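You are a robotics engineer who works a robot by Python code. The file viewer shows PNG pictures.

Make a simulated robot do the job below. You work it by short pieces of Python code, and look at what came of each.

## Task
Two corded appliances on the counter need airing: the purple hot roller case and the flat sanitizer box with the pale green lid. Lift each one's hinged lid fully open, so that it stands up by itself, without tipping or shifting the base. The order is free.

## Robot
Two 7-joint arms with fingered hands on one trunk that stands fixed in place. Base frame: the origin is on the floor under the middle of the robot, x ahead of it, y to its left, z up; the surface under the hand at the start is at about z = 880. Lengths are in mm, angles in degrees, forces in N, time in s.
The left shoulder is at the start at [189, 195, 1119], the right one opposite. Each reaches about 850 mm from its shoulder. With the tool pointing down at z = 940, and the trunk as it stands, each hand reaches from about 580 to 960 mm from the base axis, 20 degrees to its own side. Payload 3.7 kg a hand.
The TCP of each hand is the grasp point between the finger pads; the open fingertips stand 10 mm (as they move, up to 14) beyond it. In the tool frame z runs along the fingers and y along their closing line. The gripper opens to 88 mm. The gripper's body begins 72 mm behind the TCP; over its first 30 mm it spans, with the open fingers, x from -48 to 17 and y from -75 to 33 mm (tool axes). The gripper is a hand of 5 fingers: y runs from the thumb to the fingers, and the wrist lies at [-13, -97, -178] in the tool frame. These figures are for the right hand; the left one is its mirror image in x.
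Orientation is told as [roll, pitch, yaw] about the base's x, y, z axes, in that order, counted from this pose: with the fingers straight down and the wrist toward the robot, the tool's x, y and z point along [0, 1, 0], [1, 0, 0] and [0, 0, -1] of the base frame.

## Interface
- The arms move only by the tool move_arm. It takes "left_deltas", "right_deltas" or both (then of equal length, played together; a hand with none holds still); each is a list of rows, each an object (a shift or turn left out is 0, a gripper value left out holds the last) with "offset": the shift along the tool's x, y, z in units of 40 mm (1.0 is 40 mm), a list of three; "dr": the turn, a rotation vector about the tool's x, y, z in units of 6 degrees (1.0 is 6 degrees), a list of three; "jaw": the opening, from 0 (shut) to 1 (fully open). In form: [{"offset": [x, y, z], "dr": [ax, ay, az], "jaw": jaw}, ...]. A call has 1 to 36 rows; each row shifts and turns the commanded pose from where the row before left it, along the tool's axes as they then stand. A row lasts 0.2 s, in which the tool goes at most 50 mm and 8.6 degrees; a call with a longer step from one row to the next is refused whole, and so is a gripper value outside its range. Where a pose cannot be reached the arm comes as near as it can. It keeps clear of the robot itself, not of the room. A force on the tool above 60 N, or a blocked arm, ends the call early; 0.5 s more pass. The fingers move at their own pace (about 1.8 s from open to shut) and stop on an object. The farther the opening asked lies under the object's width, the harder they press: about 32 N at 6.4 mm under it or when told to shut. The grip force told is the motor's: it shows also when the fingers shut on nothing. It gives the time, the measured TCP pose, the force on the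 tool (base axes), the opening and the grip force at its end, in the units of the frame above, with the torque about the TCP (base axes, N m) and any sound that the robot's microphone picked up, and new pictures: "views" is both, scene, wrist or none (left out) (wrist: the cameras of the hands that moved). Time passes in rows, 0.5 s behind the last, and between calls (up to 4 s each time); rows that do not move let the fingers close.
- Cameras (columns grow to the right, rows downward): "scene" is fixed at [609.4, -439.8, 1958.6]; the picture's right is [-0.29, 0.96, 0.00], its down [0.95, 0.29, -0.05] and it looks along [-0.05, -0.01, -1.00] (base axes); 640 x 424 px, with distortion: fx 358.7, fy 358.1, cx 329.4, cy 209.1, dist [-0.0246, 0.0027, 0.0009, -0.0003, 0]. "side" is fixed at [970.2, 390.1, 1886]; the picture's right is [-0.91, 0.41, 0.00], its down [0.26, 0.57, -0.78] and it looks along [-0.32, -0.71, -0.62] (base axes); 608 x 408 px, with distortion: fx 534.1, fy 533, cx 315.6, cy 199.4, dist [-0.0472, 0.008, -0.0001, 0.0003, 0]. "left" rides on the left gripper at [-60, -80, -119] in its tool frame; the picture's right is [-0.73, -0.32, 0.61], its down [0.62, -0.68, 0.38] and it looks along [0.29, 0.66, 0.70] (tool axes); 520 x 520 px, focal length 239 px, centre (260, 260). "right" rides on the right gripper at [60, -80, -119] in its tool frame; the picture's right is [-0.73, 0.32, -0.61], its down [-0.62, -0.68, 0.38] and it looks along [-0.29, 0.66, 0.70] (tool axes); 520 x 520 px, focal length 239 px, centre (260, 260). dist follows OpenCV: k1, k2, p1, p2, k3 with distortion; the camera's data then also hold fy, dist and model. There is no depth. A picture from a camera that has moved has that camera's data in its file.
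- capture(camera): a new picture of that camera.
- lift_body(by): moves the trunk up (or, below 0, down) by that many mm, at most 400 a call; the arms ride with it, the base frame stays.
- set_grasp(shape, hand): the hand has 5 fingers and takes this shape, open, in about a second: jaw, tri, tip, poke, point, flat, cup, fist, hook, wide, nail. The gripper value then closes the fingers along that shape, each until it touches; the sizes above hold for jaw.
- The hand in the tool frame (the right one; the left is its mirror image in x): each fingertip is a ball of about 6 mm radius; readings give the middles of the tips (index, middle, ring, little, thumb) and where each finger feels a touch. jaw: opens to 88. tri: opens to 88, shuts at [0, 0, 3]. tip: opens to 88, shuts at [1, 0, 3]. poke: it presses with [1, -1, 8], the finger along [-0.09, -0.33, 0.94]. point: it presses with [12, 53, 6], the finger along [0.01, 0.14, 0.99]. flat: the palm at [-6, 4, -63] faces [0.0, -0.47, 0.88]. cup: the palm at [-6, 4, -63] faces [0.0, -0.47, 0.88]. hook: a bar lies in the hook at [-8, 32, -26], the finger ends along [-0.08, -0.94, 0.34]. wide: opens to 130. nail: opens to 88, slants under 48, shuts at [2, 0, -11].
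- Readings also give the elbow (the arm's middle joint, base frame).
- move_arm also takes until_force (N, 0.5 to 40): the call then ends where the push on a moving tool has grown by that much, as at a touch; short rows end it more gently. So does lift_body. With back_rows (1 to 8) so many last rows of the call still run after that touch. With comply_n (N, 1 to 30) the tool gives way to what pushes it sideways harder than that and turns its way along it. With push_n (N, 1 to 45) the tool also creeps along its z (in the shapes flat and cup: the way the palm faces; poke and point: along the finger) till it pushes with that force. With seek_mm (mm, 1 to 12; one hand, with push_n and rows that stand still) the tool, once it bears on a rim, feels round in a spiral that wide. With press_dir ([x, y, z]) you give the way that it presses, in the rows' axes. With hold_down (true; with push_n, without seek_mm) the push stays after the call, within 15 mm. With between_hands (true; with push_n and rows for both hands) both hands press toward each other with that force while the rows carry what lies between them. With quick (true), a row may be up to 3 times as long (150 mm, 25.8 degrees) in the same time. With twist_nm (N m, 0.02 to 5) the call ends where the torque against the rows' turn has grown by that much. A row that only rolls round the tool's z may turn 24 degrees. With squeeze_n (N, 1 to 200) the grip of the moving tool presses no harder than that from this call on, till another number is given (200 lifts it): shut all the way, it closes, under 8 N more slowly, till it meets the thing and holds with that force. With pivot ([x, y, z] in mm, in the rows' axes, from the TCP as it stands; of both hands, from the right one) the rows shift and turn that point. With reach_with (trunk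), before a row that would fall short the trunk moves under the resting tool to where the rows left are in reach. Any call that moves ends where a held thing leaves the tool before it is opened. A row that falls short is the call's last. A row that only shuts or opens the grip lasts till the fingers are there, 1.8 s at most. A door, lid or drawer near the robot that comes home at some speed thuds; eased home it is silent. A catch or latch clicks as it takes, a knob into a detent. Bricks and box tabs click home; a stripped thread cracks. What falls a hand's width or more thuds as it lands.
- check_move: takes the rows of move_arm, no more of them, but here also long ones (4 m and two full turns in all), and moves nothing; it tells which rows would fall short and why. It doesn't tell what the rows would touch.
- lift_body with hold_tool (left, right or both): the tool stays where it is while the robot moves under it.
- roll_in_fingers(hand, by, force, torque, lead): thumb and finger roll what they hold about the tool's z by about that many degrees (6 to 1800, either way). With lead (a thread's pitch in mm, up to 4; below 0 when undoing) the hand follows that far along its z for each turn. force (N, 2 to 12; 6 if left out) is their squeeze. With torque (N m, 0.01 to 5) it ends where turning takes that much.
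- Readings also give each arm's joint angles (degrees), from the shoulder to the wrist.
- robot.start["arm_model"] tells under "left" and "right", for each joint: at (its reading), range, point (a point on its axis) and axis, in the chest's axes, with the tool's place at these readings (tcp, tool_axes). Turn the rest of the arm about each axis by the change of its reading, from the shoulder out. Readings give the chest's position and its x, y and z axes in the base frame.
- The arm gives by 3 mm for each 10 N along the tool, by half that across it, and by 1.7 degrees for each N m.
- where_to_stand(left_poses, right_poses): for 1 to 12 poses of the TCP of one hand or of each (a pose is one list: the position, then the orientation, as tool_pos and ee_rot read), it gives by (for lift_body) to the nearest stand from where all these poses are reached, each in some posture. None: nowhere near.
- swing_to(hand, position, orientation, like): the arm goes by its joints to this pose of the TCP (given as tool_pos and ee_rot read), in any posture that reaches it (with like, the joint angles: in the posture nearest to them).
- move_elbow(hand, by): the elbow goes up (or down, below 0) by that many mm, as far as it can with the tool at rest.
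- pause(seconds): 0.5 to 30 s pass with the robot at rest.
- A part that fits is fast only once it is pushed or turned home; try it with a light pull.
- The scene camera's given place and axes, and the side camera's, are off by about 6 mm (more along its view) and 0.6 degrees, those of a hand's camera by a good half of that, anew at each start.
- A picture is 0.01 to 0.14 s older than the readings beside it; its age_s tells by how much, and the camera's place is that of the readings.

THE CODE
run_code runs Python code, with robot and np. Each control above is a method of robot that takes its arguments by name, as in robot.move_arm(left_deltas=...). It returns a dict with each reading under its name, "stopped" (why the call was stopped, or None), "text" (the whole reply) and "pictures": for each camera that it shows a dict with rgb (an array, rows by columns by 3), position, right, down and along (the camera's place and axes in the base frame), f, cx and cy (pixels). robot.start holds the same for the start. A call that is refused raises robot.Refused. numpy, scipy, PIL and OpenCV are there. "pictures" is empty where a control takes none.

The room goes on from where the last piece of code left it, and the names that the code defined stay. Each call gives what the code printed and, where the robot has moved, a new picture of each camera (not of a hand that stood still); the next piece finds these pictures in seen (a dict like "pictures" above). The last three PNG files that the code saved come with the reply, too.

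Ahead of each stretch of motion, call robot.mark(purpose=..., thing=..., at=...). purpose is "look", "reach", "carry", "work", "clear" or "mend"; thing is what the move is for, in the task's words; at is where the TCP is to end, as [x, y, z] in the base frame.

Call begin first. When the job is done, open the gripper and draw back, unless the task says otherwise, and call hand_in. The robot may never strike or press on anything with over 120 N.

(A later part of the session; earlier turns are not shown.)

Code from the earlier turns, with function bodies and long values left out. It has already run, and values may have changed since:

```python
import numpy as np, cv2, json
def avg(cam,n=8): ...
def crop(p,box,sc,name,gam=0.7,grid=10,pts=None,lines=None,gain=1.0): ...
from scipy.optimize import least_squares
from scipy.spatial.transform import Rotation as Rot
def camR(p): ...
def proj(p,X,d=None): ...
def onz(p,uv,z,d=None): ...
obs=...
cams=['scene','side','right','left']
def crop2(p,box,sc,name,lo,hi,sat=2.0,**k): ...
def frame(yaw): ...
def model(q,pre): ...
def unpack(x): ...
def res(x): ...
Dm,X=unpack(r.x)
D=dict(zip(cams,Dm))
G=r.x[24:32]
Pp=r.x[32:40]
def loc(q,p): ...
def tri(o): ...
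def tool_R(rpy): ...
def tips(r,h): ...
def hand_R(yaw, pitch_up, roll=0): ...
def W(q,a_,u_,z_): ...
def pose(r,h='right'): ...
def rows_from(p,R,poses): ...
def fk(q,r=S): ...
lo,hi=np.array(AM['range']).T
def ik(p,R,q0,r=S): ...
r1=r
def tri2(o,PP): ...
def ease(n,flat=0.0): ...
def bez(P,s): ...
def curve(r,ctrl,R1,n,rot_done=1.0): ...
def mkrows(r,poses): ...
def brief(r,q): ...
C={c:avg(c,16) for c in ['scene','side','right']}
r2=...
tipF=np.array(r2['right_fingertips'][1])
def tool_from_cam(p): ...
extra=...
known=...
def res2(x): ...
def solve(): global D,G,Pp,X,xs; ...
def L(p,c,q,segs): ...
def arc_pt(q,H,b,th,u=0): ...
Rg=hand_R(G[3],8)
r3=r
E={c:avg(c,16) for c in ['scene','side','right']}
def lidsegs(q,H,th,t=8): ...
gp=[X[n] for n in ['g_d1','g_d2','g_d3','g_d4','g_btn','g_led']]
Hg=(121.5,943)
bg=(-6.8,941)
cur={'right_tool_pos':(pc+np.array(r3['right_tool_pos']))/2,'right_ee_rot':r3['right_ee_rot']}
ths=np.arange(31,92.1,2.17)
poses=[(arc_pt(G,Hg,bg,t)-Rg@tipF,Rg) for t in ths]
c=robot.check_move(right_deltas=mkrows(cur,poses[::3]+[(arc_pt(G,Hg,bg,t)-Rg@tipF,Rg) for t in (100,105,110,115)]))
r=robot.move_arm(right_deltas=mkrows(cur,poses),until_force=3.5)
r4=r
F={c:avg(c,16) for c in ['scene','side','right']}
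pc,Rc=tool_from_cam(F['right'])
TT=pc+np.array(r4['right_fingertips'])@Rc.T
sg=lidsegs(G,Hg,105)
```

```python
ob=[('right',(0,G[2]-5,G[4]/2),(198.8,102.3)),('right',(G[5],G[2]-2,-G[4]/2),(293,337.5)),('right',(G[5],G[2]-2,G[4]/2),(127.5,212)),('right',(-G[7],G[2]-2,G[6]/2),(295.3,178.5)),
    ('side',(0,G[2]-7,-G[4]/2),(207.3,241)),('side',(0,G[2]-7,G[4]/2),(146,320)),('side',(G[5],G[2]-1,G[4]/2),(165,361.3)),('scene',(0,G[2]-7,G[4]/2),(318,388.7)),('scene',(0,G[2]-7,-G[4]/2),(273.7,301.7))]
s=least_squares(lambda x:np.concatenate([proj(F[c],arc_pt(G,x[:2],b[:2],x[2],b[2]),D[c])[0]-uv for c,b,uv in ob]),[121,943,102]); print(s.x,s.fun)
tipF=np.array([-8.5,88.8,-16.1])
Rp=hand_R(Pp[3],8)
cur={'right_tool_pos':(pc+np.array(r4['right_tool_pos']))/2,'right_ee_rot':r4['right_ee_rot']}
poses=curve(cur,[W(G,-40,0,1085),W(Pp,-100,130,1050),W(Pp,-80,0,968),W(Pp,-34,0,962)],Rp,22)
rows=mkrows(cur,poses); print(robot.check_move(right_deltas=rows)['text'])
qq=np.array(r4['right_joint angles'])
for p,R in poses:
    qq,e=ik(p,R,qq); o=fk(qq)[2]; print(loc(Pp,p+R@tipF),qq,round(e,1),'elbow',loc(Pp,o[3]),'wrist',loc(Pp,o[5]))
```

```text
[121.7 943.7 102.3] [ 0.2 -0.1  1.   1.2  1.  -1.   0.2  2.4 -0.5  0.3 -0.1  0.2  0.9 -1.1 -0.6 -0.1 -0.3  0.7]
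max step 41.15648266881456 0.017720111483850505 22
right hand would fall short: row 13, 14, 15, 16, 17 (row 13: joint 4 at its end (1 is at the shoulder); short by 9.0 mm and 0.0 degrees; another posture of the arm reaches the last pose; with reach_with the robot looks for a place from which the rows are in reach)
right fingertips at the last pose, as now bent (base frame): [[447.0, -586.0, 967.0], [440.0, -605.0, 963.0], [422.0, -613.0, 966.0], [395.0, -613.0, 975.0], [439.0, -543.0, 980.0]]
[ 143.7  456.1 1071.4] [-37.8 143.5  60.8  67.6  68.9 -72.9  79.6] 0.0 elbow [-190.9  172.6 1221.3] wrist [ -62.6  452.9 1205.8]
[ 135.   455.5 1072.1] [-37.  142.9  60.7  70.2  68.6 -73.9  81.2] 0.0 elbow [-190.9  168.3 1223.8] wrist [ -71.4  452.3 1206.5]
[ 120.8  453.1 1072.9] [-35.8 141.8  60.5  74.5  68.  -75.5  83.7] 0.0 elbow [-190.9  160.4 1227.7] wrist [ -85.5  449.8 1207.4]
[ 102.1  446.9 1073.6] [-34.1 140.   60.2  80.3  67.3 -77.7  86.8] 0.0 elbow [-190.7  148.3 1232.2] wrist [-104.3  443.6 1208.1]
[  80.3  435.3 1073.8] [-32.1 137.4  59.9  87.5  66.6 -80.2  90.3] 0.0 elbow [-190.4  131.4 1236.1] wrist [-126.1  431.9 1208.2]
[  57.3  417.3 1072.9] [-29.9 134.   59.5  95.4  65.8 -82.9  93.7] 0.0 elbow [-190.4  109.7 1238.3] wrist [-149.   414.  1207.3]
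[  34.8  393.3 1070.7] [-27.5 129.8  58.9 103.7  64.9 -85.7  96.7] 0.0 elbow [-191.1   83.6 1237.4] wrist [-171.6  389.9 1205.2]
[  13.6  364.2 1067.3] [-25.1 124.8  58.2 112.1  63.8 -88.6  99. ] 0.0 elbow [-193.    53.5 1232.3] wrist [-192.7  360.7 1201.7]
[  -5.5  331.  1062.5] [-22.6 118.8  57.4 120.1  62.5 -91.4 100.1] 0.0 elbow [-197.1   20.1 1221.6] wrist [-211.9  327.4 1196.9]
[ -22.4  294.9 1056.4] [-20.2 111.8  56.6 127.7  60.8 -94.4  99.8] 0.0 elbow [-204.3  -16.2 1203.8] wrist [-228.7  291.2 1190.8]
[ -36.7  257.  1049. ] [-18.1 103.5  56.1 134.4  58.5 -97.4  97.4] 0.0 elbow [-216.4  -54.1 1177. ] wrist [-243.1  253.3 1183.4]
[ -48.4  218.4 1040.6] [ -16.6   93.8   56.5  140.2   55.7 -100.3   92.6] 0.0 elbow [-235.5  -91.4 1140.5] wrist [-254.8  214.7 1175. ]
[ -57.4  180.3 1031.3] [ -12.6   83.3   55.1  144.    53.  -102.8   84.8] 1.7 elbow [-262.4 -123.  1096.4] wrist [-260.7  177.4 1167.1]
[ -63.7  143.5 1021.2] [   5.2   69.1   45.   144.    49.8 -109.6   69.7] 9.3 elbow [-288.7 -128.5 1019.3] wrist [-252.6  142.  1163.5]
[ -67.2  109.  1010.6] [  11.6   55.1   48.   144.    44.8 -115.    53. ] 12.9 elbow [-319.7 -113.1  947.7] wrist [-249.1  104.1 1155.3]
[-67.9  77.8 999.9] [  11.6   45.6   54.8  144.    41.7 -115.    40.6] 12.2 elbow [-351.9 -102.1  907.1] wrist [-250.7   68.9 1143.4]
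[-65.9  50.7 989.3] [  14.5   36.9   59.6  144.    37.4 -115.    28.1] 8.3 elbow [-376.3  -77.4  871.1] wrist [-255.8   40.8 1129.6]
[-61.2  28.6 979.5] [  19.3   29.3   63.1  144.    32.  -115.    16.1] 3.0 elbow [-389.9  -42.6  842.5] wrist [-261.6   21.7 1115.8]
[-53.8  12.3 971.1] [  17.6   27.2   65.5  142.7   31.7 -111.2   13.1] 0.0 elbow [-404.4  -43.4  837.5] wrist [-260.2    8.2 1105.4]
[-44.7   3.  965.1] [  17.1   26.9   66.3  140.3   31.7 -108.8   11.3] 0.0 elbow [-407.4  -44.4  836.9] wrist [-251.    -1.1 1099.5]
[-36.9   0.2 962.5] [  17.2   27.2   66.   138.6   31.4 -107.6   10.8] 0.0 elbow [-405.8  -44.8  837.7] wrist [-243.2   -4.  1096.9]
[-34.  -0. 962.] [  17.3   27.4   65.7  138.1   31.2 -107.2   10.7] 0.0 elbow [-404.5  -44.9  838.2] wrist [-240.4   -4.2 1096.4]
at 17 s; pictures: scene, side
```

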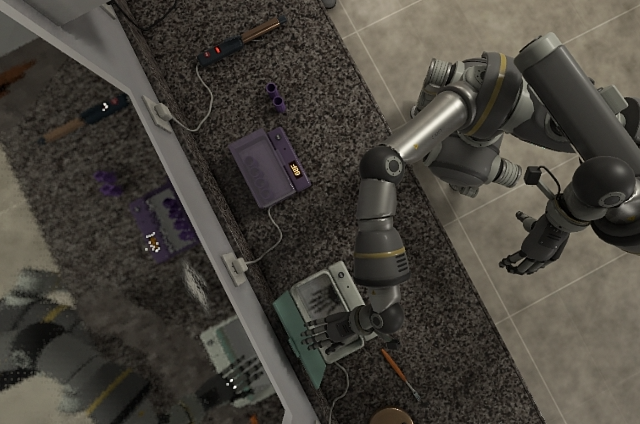

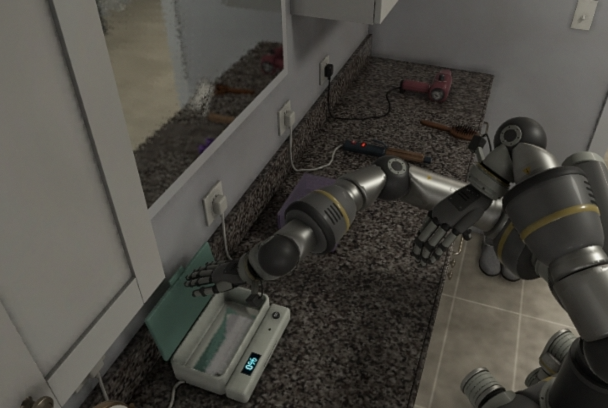

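```python
def sim(q0,poses,verbose=False,q=Pp):
    qq=np.array(q0,float); worst=0
    for p,R in poses:
        qq,e=ik(p,R,qq); o=fk(qq)[2]; worst=max(worst,e)
        if verbose: print(loc(q,p+R@tipF),qq,round(e,1),'elbow',loc(q,o[3]),'wrist',loc(q,o[5]))
    return qq,worst,loc(q,o[3])
# compare the model's elbow choice with the robot's on the first move
print(sim(r1['right_joint angles'],curve(r1,[W(G,-130,-40,1010),W(G,-38,0,955)],Rg,17)),r2['right_joint angles'],loc(Pp,r2['right_elbow']))
print(sim(r3['right_joint angles'],[(arc_pt(G,Hg,bg,t)-Rg@tipF,Rg) for t in ths]),r4['right_joint angles'],loc(Pp,r4['right_elbow']))
# self-motion at the purple tab
for pu in (8,0):
    R=hand_R(Pp[3],pu); p=W(Pp,-20,0,960)-R@tipF; qq,_=ik(p,R,np.array([17,27,66,138,31,-107,11.]))
    for ez in range(850,1300,50):
        def f(q):
            a,b,o=fk(q); return np.r_[a-p,np.degrees(Rot.from_matrix(b.T@R).as_rotvec())*3,(o[3][2]-ez)*0.1]
        s=least_squares(f,np.clip(qq,lo+.01,hi-.01),bounds=(lo,hi)); qq=s.x; print(pu,qq,np.abs(s.fun[:6]).max().round(1),loc(Pp,fk(qq)[2][3]))
for ctrl in ([W(Pp,60,400,1080),W(Pp,40,100,1080),W(Pp,-10,0,1060),W(Pp,-40,0,1000),W(Pp,-30,0,965)],
             [W(Pp,60,400,1090),W(Pp,70,100,1090),W(Pp,20,-20,1090),W(Pp,-45,-10,1010),W(Pp,-30,0,965)]):
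    poses=curve(cur,ctrl,Rp,22); print(sim(r4['right_joint angles'],poses,True)); print(robot.check_move(right_deltas=mkrows(cur,poses))['text'])
```

```text
4, 57.7, 103.5, 58.3, -83.6, 114.8] [-183.6  167.2 1202.1]
(array([-37.7, 143.5,  60.7,  67.5,  69.1, -72.3,  79.3]), np.float64(9.005841453962907e-05), array([-190.9,  172.2, 1221.3])) [-38.3, 143.9, 60.8, 66.7, 69.0, -72.6, 79.2] [-192.6  175.  1223.5]
8 [  13.7   30.3   64.2  135.4   32.7 -103.4   14.5] 0.0 [-404.8  -64.9  850. ]
8 [ -3.6  37.1  65.8 135.4  40.1 -93.3  28.3] 0.0 [-428.4 -133.3  900. ]
8 [-17.7  41.6  68.8 135.4  44.  -84.8  37.6] 0.0 [-440.4 -173.3  950. ]
8 [-30.9  45.   72.7 135.4  46.3 -77.1  45.4] 0.0 [-446.5 -198.9 1000. ]
8 [-44.1  47.5  77.5 135.4  47.5 -69.7  52.6] 0.0 [-448.3 -214.  1050. ]
8 [-57.6  49.   83.  135.4  47.7 -62.5  59.8] 0.0 [-446.5 -220.4 1100. ]
8 [-66.   49.5  86.5 135.4  47.3 -58.2  64.3] 0.0 [-443.8 -220.3 1130.3]
8 [-66.   49.5  86.6 135.4  47.3 -58.2  64.3] 0.1 [-443.9 -220.3 1130.3]
8 [-66.   49.5  86.6 135.4  47.4 -58.2  64.3] 0.1 [-443.9 -220.3 1130.3]
0 [  19.1   35.7   63.2  131.7   34.8 -115.    14.9] 0.3 [-367.2  -61.7  864.7]
0 [   4.7   41.2   65.4  131.7   43.6 -106.7   26. ] 0.0 [-388.2 -117.1  900. ]
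0 [-11.7  46.1  69.8 131.7  50.5 -96.6  35.5] 0.0 [-406.5 -163.6  950. ]
0 [-26.8  49.3  75.2 131.7  54.9 -87.5  42.4] 0.0 [-417.9 -192.3 1000. ]
0 [-41.6  51.3  81.5 131.7  58.  -78.9  48.1] 0.0 [-424.9 -209.2 1050. ]
0 [-56.4  52.1  88.1 131.7  60.2 -70.5  53.3] 0.0 [-428.3 -216.8 1100. ]
0 [-66.   52.1  92.5 131.7  61.2 -65.   56.6] 0.0 [-428.8 -217.1 1132.6]
0 [-66.   52.1  92.5 131.7  61.2 -65.   56.6] 0.1 [-428.9 -217.2 1132.6]
0 [-66.   52.1  92.5 131.7  61.3 -65.   56.6] 0.1 [-428.9 -217.2 1132.6]
[ 144.4  454.6 1071.4] [-37.7 143.3  60.8  67.8  68.9 -72.9  79.5] 0.0 elbow [-190.7  171.2 1221.3] wrist [ -62.   451.4 1205.8]
[ 138.   449.4 1072.1] [-36.8 142.   60.6  70.7  68.4 -73.7  80.8] 0.0 elbow [-189.9  163.  1223.6] wrist [ -68.3  446.2 1206.5]
[ 128.8  439.5 1072.9] [-35.3 139.8  60.2  75.2  67.6 -74.9  82.6] 0.0 elbow [-188.8  149.  1226.6] wrist [ -77.5  436.2 1207.4]
[ 118.2  424.3 1073.9] [-33.5 136.7  59.7  80.8  66.7 -76.3  84.5] 0.0 elbow [-187.8  129.6 1229.2] wrist [ -88.1  421.  1208.3]
[ 107.1  403.9 1074.7] [-31.3 132.9  59.1  87.   65.6 -78.   86.1] 0.0 elbow [-187.4  105.5 1230.2] wrist [ -99.2  400.6 1209.1]
[  96.1  378.8 1075.3] [-29.  128.3  58.5  93.4  64.3 -79.7  87.1] 0.0 elbow [-188.4   77.5 1228.6] wrist [-110.2  375.4 1209.7]
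[  85.4  349.7 1075.6] [-26.3 123.   57.8  99.8  62.9 -81.6  87.4] 0.0 elbow [-191.3   46.  1223.4] wrist [-121.   346.3 1210. ]
[  74.9  317.4 1075.4] [-23.6 117.   57.2 106.   61.4 -83.7  86.7] 0.0 elbow [-196.8   12.2 1213.4] wrist [-131.5  313.9 1209.8]
[  64.6  282.5 1074.6] [-20.8 110.2  56.8 111.8  59.7 -86.1  84.8] 0.0 elbow [-205.4  -22.8 1197.4] wrist [-141.7  279.  1209. ]
[  54.6  246.  1073. ] [-18.1 102.7  57.  117.1  57.9 -88.7  81.6] 0.0 elbow [-217.7  -57.3 1174.5] wrist [-151.8  242.4 1207.5]
[  44.6  208.8 1070.6] [-15.8  94.7  58.1 121.8  56.  -91.6  77. ] 0.0 elbow [-234.1  -89.  1145.3] wrist [-161.8  205.1 1205. ]
[  34.5  171.6 1067.2] [-14.4  86.4  60.5 125.7  54.3 -94.2  71.3] 0.0 elbow [-254.7 -115.7 1112.2] wrist [-171.8  167.9 1201.6]
[  24.4  135.5 1062.4] [-13.9  78.3  63.7 129.   52.9 -96.2  64.9] 0.0 elbow [-278.9 -136.7 1079. ] wrist [-182.   131.6 1196.8]
[  14.   101.2 1055.9] [-14.1  70.7  67.4 131.5  52.1 -97.2  58.6] 0.0 elbow [-305.6 -152.4 1048.7] wrist [-192.3   97.4 1190.3]
[   3.5   70.  1047.5] [-14.8  63.8  71.  133.4  51.7 -97.2  52.6] 0.0 elbow [-333.8 -163.7 1022.7] wrist [-202.9   66.1 1181.9]
[  -7.1   43.  1036.5] [-15.7  57.5  73.9 134.9  51.5 -96.2  47.4] 0.0 elbow [-362.4 -171.3 1001. ] wrist [-213.4   39.  1170.9]
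[ -17.2   21.8 1022.5] [-16.8  51.8  75.5 136.1  51.1 -94.4  43.2] 0.0 elbow [-390.1 -175.8  983.5] wrist [-223.6   17.8 1156.9]
[ -25.6    8.1 1005.9] [-17.8  47.1  75.6 137.1  50.  -92.   40.3] 0.0 elbow [-414.4 -177.7  970.1] wrist [-232.     4.  1140.3]
[-30.5   1.9 989.2] [-18.5  43.8  74.2 137.7  48.4 -89.4  38.9] 0.0 elbow [-432.  -177.7  961.1] wrist [-236.9   -2.3 1123.6]
[-31.6   0.2 975.9] [-18.9  41.9  72.4 137.8  46.7 -87.3  38.4] 0.0 elbow [-441.6 -177.   955.8] wrist [-237.9   -4.  1110.2]
[-30.7   0.  967.7] [-19.   41.2  71.  137.5  45.5 -86.   38.3] 0.0 elbow [-445.6 -176.3  953.3] wrist [-237.    -4.2 1102.1]
[-30.   0. 965.] [-19.   41.   70.5 137.4  45.1 -85.6  38.3] 0.0 elbow [-446.5 -176.1  952.6] wrist [-236.4   -4.2 1099.4]
(array([-19. ,  41. ,  70.5, 137.4,  45.1, -85.6,  38.3]), np.float64(0.0003240295003479332), array([-446.5, -176.1,  952.6]))
max step 38.66706687114275 0.017720111483850505 22
every row is in reach
right fingertips at the last pose, as now bent (base frame): [[450.0, -589.0, 970.0], [442.0, -608.0, 966.0], [424.0, -616.0, 969.0], [398.0, -616.0, 978.0], [441.0, -546.0, 983.0]]
[ 144.3  454.5 1071.7] [-37.7 143.3  60.8  67.8  68.9 -72.9  79.5] 0.0 elbow [-190.7  171.2 1221.4] wrist [ -62.   451.3 1206.1]
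[ 137.8  449.1 1073.1] [-36.7 142.   60.6  70.8  68.4 -73.8  80.8] 0.0 elbow [-190.   162.6 1224.1] wrist [ -68.5  445.9 1207.5]
[ 128.7  438.5 1075.1] [-35.1 139.7  60.2  75.3  67.7 -75.1  82.4] 0.0 elbow [-189.   148.  1227.5] wrist [ -77.7  435.3 1209.5]
[ 118.5  422.2 1077.4] [-33.1 136.5  59.8  80.9  66.8 -76.6  84.1] 0.0 elbow [-188.1  127.6 1230.4] wrist [ -87.8  419.  1211.8]
[ 108.5  400.3 1079.5] [-30.8 132.4  59.2  87.   65.8 -78.2  85.4] 0.0 elbow [-187.9  102.3 1231.4] wrist [ -97.9  397.  1213.9]
[  99.   373.4 1081.4] [-28.2 127.6  58.6  93.2  64.6 -79.9  85.9] 0.0 elbow [-189.2   72.8 1229.5] wrist [-107.4  370.1 1215.8]
[  90.1  342.4 1082.9] [-25.4 122.   57.9  99.3  63.3 -81.7  85.6] 0.0 elbow [-192.6   40.  1223.5] wrist [-116.2  338.9 1217.3]
[  81.8  307.9 1084. ] [-22.5 115.7  57.4 105.1  61.7 -83.8  84.2] 0.0 elbow [-198.8    4.9 1212.3] wrist [-124.5  304.4 1218.4]
[  73.8  270.9 1084.4] [-19.5 108.7  57.2 110.5  60.1 -86.1  81.5] 0.0 elbow [-208.4  -30.8 1194.6] wrist [-132.6  267.4 1218.8]
[  65.8  232.3 1084. ] [-16.7 101.   57.7 115.2  58.3 -88.8  77.4] 0.0 elbow [-221.6  -65.2 1170. ] wrist [-140.6  228.7 1218.4]
[  57.5  192.9 1082.6] [-14.4  92.8  59.4 119.3  56.5 -91.6  72.1] 0.0 elbow [-238.7  -95.7 1139.3] wrist [-148.9  189.2 1217. ]
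[  48.5  153.7 1079.9] [-12.9  84.6  62.2 122.7  54.9 -94.2  65.8] 0.0 elbow [-259.4 -120.6 1105.7] wrist [-157.8  149.9 1214.3]
[  38.7  115.7 1075.5] [-12.3  76.8  65.8 125.5  53.8 -96.2  59.1] 0.0 elbow [-283.1 -139.5 1072.9] wrist [-167.7  111.9 1209.9]
[  27.6   80.2 1068.9] [-12.4  69.5  69.8 127.8  53.1 -97.3  52.7] 0.0 elbow [-308.9 -153.3 1043.2] wrist [-178.8   76.3 1203.3]
[  15.    48.5 1059.2] [-13.   62.7  73.5 129.9  52.9 -97.5  46.9] 0.0 elbow [-336.3 -163.2 1017.2] wrist [-191.4   44.5 1193.6]
[   1.    22.7 1045.6] [-13.9  56.4  76.2 131.9  52.6 -96.8  42.1] 0.0 elbow [-364.8 -169.8  994.8] wrist [-205.3   18.7 1180. ]
[ -13.     5.4 1028. ] [-14.9  50.6  77.3 134.1  52.  -95.1  38.8] 0.0 elbow [-392.8 -173.2  976.1] wrist [-219.3    1.3 1162.4]
[ -24.2   -2.6 1008.2] [-15.9  45.9  76.5 136.   50.5 -92.8  37.1] 0.0 elbow [-416.7 -174.   961.9] wrist [-230.6   -6.7 1142.6]
[-30.4  -3.7 990. ] [-16.5  42.8  74.5 137.3  48.4 -90.5  36.6] 0.0 elbow [-432.9 -173.2  952.7] wrist [-236.8   -7.9 1124.4]
[-31.9  -2.2 976.1] [-16.8  41.1  72.2 137.6  46.4 -88.5  36.7] 0.0 elbow [-441.3 -172.   947.5] wrist [-238.2   -6.3 1110.5]
[-30.8  -0.6 967.7] [-16.8  40.5  70.6 137.5  45.1 -87.3  36.8] 0.0 elbow [-444.3 -171.2  945.1] wrist [-237.1   -4.8 1102.1]
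[-30.   0. 965.] [-16.8  40.4  70.  137.4  44.6 -86.9  36.9] 0.0 elbow [-444.9 -170.9  944.4] wrist [-236.4   -4.2 1099.4]
(array([-16.8,  40.4,  70. , 137.4,  44.6, -86.9,  36.9]), np.float64(0.00032089239289234683), array([-444.9, -170.9,  944.4]))
max step 40.3054458008223 0.017720111483850505 22
every row is in reach
right fingertips at the last pose, as now bent (base frame): [[450.0, -589.0, 970.0], [443.0, -608.0, 966.0], [424.0, -616.0, 969.0], [398.0, -616.0, 978.0], [442.0, -546.0, 983.0]]
at 17 s; pictures: scene, side
```

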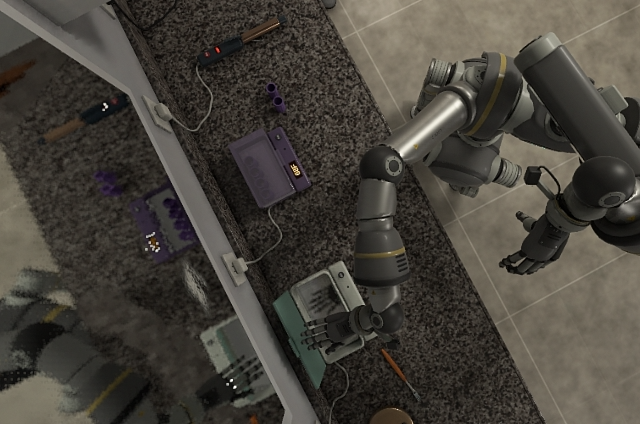

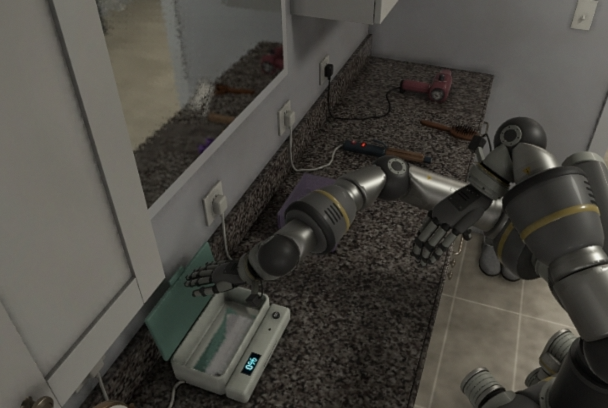

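```python
ctrl=[W(Pp,60,400,1080),W(Pp,40,100,1080),W(Pp,-10,0,1060),W(Pp,-42,0,1000),W(Pp,-30,0,963)]
poses=curve(cur,ctrl,Rp,22)
qq=np.array(r4['right_joint angles']); EL=[]
for p,R in poses:
    qq,e=ik(p,R,qq); EL.append(fk(qq)[2][3])
crop(F['side'],(380,60,608,330),4,'a.png',gain=1.5,grid=20,pts=proj(F['side'],EL,D['side']))
crop(F['scene'],(240,0,500,200),4,'b.png',gain=1.3,grid=20,pts=proj(F['scene'],EL,D['scene']))
for uv in [(490,268),(510,274)]: print(onz(F['side'],uv,30,D['side']))
print(onz(F['scene'],(329,3),30,D['scene']), EL[-1])
```

```text
[-545.9 -890.4   30. ]
[-607.2 -818.    30. ]
[-598.5 -811.4   30. ] [  24.8 -433.8  952. ]
at 17 s; pictures: a.png, b.png
```

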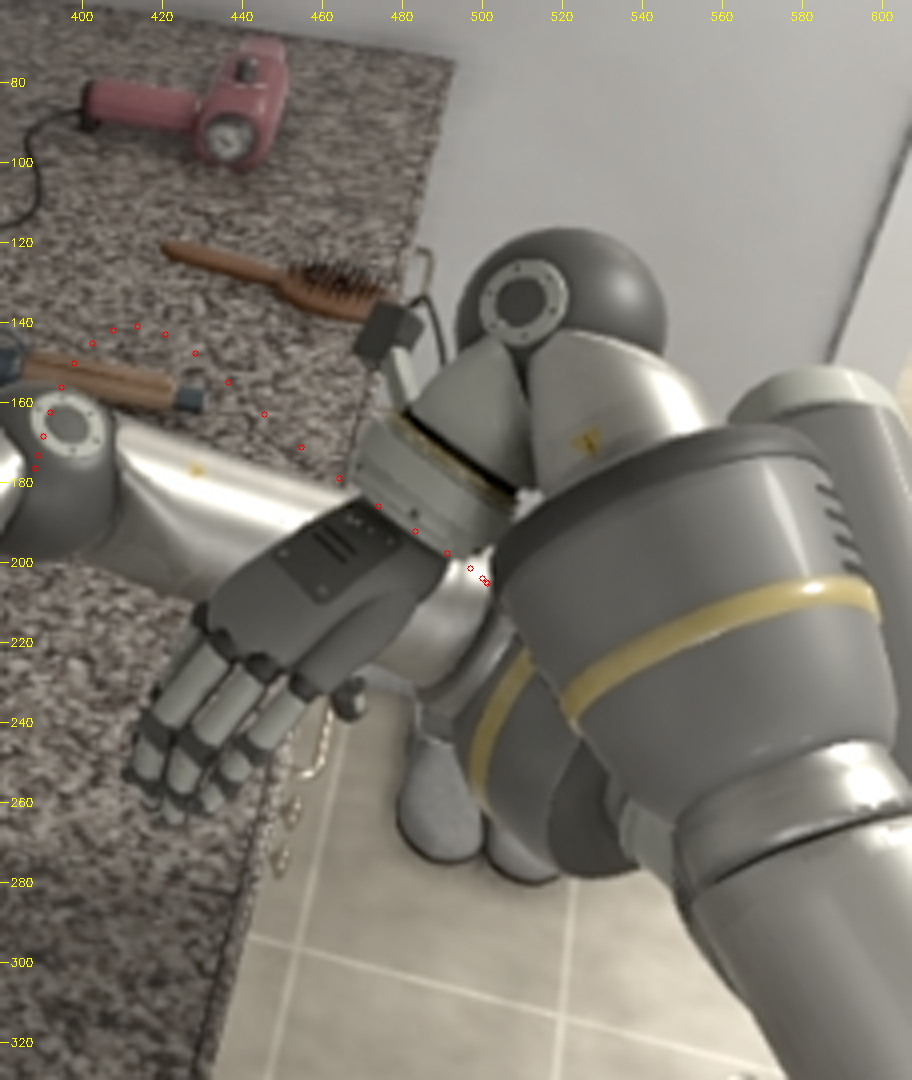

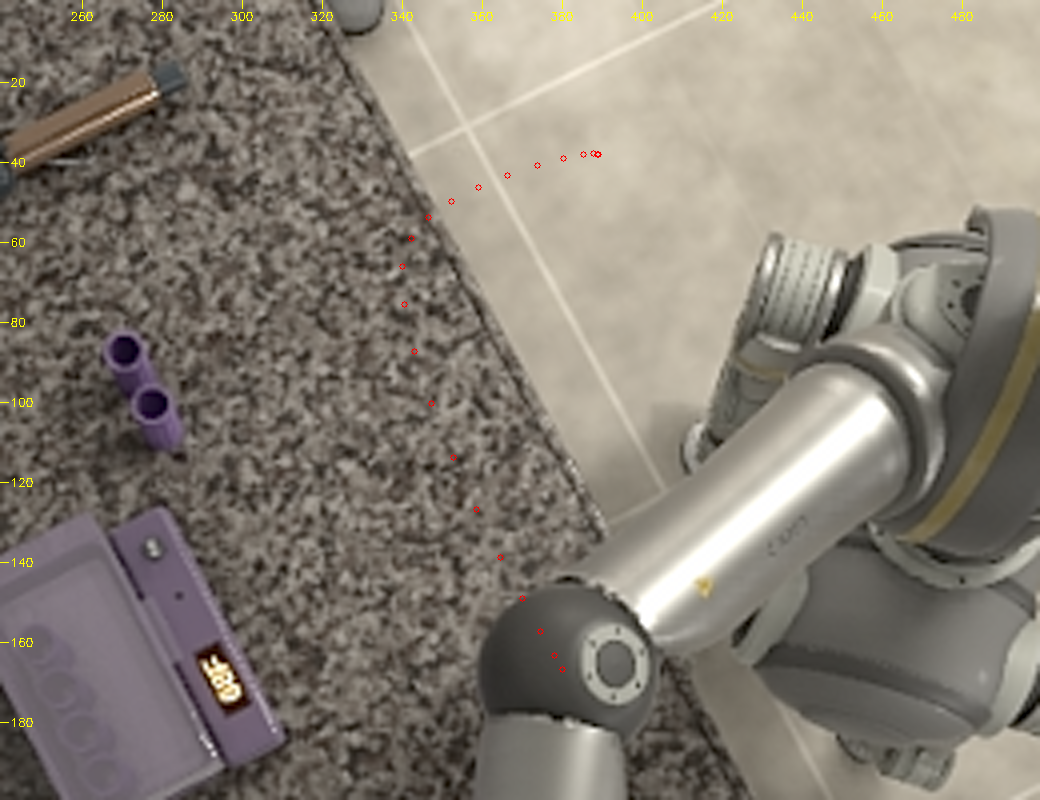

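```python
robot.mark(purpose='reach',thing='lid of the purple hot roller case',at=(W(Pp,-8,0,958)-Rp@tipF).round().tolist())
r=robot.move_arm(right_deltas=mkrows(cur,poses)); brief(r,Pp); r5=r
H5={c:avg(c,16) for c in ['scene','side','right']}
pc,Rc=tool_from_cam(H5['right']); TT=pc+np.array(r5['right_fingertips'])@Rc.T; print(pc,[loc(Pp,t) for t in TT],loc(Pp,r['right_elbow']))
pp=[X[n] for n in ['p_d3','p_d4','p_btn','p_led','p_FLlow']]
sg=lidsegs(Pp,(108,971),0,4)
crop(H5['right'],(130,85,370,325),4,'a.png',gain=1.8,lines=L(H5['right'],'right',Pp,sg),pts=proj(H5['right'],pp,D['right']))
crop(H5['right'],(130,85,370,325),4,'b.png',gain=1.8)
crop(H5['side'],(270,160,400,260),8,'c.png',gain=1.8,pts=proj(H5['side'],np.vstack([pp,TT]),D['side']))
```

```text
max step 38.80602225884236 0.017720111483850505 22
stopped None t 22.0 tcp [ 387.5 -542.4  935.6] rot [-0.2, -8.1, -45.5] F [0.6, 0.3, -0.8] T [0.0, -0.02, 0.02]
 mid tip local [-29.8  -2.7 964.3] tips [[10.1, 81.2, -20.6], [-8.4, 88.9, -16.3], [-26.6, 82.4, -20.7], [-45.6, 64.7, -32.8], [34.1, 46.1, -38.8]] 
 joints [-15.9, 39.9, 68.6, 137.0, 43.3, -87.0, 36.2] elbow [28.8, -429.4, 942.1] chest [168.4, -0.7, 1129.0]
  right joints allow a turn about the tool's z of [80.0, -190.0]
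[ 387.7 -542.   933.4] [array([-38.1,  16.3, 965. ]), array([-29.9,  -2.3, 962. ]), array([-37. , -20.4, 965.6]), array([-56.3, -39.3, 975.2]), array([-75.3,  40.5, 978. ])] [-447.9 -170.1  942.1]
at 22 s; pictures: scene, right, side, a.png, b.png, c.png
```

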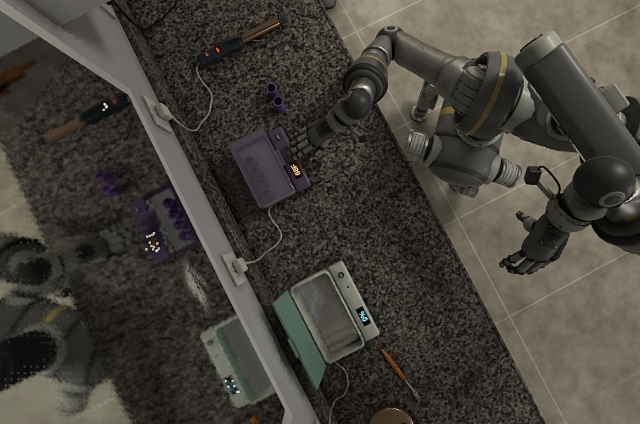

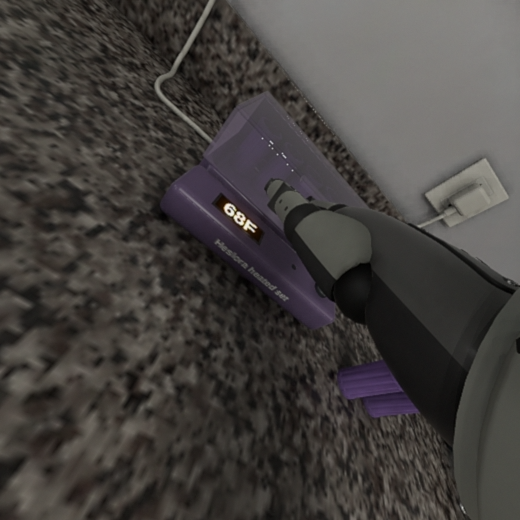

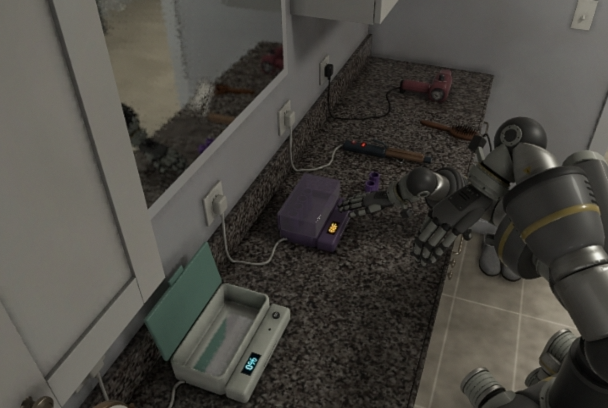

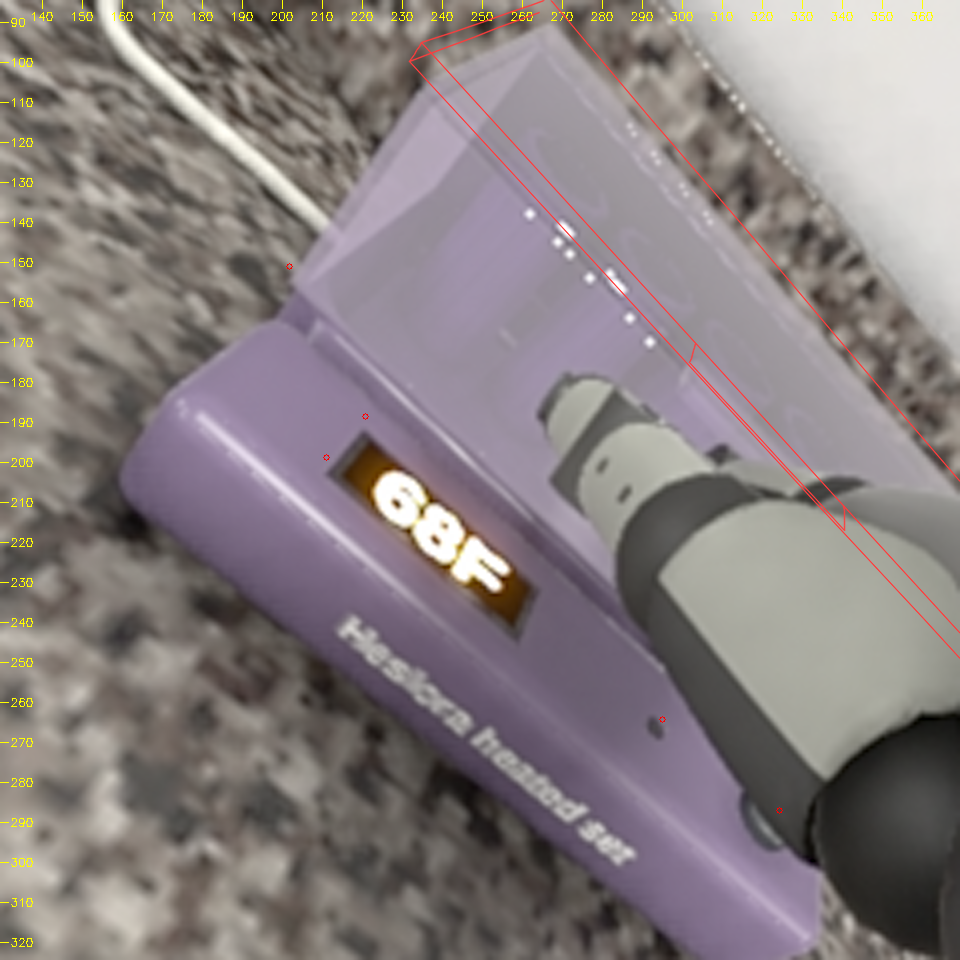

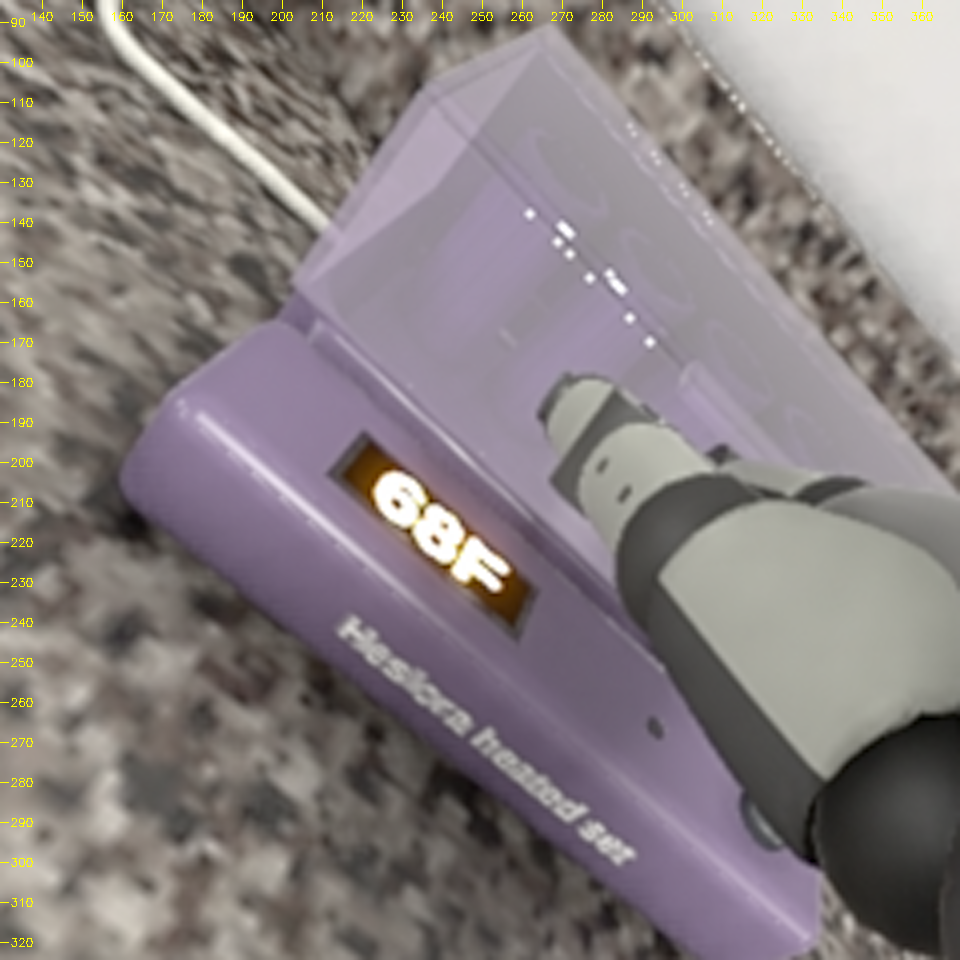

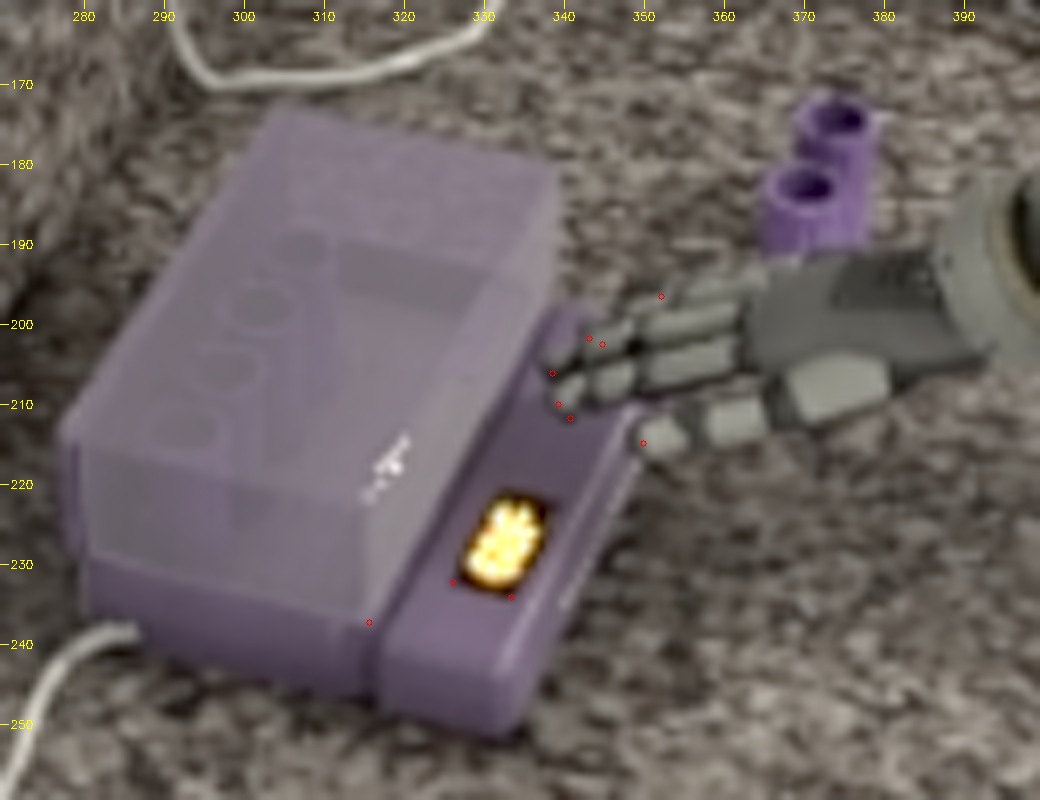

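```python
obs['p_d1']={'scene':(288.2,163),'side':(332.5,220.5),'right':(240.5,378.5)}
obs['p_d2']={'scene':(294.9,160),'side':(339.5,222.3),'right':(230.3,384)}
X['p_d1']=W(Pp,-18,20,919); X['p_d2']=W(Pp,-39,20,919)
free=[n for n in obs if n[2:] not in('BR','BL','FR','FL','tabR','tabL')]
views=[(C['right'],extra[0][2]),
 (E['right'],{'g_d1':(220.2,270.8),'g_d2':(211,288),'g_d3':(156.7,247.8),'g_d4':(170.7,232.8),'g_led':(270.8,321)}),
 (H5['right'],{'p_d4':(220.3,192.3),'p_d3':(210.7,202.7),'p_d1':(264.3,232.3),'p_d2':(259.3,244.8),'p_led':(293.3,266.3),'p_FLlow':(201.5,154.5),'p_FL':(237.3,103.2),'p_BL':(266.8,90.2),'p_tabL':(301.3,177.5)})]
known2=known+[(H5['side'],'side',TT[[0,1,4]],[(339.6,209.3),(338.8,205),(350.2,214)],0.7)]
n0=40+3*len(free)
xs3=np.r_[np.concatenate([D[c] for c in cams]),G,Pp,np.concatenate([X[n] for n in free]),np.zeros(6*len(views))]
def res3(x):
    D,X=unpack(x[:n0]); r=list(res(x[:n0])); V=x[n0:].reshape(-1,6)
    zz=np.array([X[n][2] for n in ['p_d1','p_d2','p_d3','p_d4']]); r+=list((zz-zz.mean())/0.2)
    for (p,o),v in zip(views,V):
        r+=list(((proj(p,[X[n] for n in o],D[2]+v)-np.array(list(o.values())))/0.7).ravel()); r+=list(v/np.array([.7,.7,.7,.15,.15,.15]))
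    for p,c,P3,uv,s in known2:
        r+=list(((proj(p,P3,D[cams.index(c)])-np.array(uv))/s).ravel())
    return np.array(r)
s=least_squares(res3,xs3); Dm,X=unpack(s.x[:n0]); D=dict(zip(cams,Dm)); V=s.x[n0:].reshape(-1,6); sd=np.sqrt(np.diag(np.linalg.inv(s.jac.T@s.jac)))
G=s.x[24:32].copy(); Pp=s.x[32:40].copy(); print('G',G,sd[24:32]);print('P',Pp,sd[32:40]); print('rms',np.sqrt(np.mean(s.fun**2)))
for c in cams: print(c,np.round(D[c],2).tolist())
for (p,o),v in zip(views,V): print(np.round(v,2).tolist(),(proj(p,[X[n] for n in o],D['right']+v)-np.array(list(o.values()))).round(1).tolist())
for p,c,P3,uv,_ in known2: print(c,(proj(p,P3,D[c])-np.array(uv)).round(1).tolist())
for n in free:
    if n[0]=='p': print(n,loc(Pp,X[n]))
print([loc(Pp,t) for t in TT])
sg=lidsegs(Pp,(108,971),0,4)
Dk=D['right'].copy(); D['right']=Dk+V[2]
crop(H5['right'],(190,80,350,240),6,'a.png',gain=1.8,lines=L(H5['right'],'right',Pp,sg)); D['right']=Dk
crop2(H5['right'],(225,85,340,205),8,'b.png',55,105,sat=1.5)
crop(H5['scene'],(255,110,345,190),11,'c.png',gain=1.6,lines=L(H5['scene'],'scene',Pp,sg),pts=proj(H5['scene'],TT,D['scene']))
```

```text
G [ 804.9 -323.3  950.4  -45.1  238.2  122.    49.    11.2] [0.6 0.7 0.9 0.2 0.7 0.7 0.8 0.6]
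P [ 464.2 -630.6  972.6  -45.4  199.2  108.7   50.2   10.9] [0.7 0.9 0.9 0.2 0.8 0.8 0.7 0.7]
rms 0.6482055563312604
scene [1.82, -2.92, -7.2, -0.13, -0.19, 0.47]
side [-2.1, 0.22, 7.25, -0.03, -0.28, -0.21]
right [2.06, 0.25, 10.5, 0.09, 0.24, 0.11]
left [-1.53, 4.74, 0.02, 0.26, 0.08, -0.11]
[-0.14, 0.12, -0.03, 0.01, 0.06, 0.05] [[-0.1, 0.1], [-0.1, 0.0], [0.3, 0.2], [0.0, 0.2], [-0.6, 0.0], [0.1, -0.4]]
[0.13, 0.54, 0.01, 0.1, -0.03, 0.02] [[-0.2, 0.3], [-0.1, -0.1], [0.1, -0.0], [0.1, 0.2], [0.2, 0.1]]
[-0.34, -0.35, -0.59, -0.19, 0.02, 0.0] [[0.3, 0.0], [0.3, -0.0], [-0.3, -0.6], [-0.3, -0.1], [0.6, 0.3], [0.4, 0.2], [-1.2, -0.9], [0.4, -0.7], [-0.3, 1.5]]
side [[0.2, 0.0], [0.6, 0.4], [0.4, 0.2], [-0.3, 0.1], [0.3, -0.3]]
scene [[0.1, -0.6], [0.2, -0.4], [0.1, -0.2], [0.0, 0.1], [-0.0, -0.1]]
right [[0.9, -1.0], [-0.2, -0.5], [-0.2, -0.8], [1.2, -2.2]]
right [[1.1, 1.6]]
scene [[0.4, -0.6], [0.1, 0.8]]
side [[-0.7, -0.6]]
side [[-0.1, 0.3], [0.0, 0.7], [-0.0, 0.5]]
p_btn [-26.6 -71.2 918.3]
p_led [-28.  -30.4 915.9]
p_FRlow [  0.3 -99.1 920.3]
p_FLlow [ -1.3  98.5 920.4]
p_d3 [-39.9  66.  916. ]
p_d4 [-18.8  65.7 915.9]
p_d1 [-18.3  12.8 916. ]
p_d2 [-39.2  12.4 916. ]
[array([-39.2,  17.8, 965. ]), array([-31. ,  -0.7, 962. ]), array([-38.1, -18.9, 965.6]), array([-57.4, -37.8, 975.2]), array([-76.5,  42. , 978. ])]
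at 22 s; pictures: a.png, b.png, c.png
```

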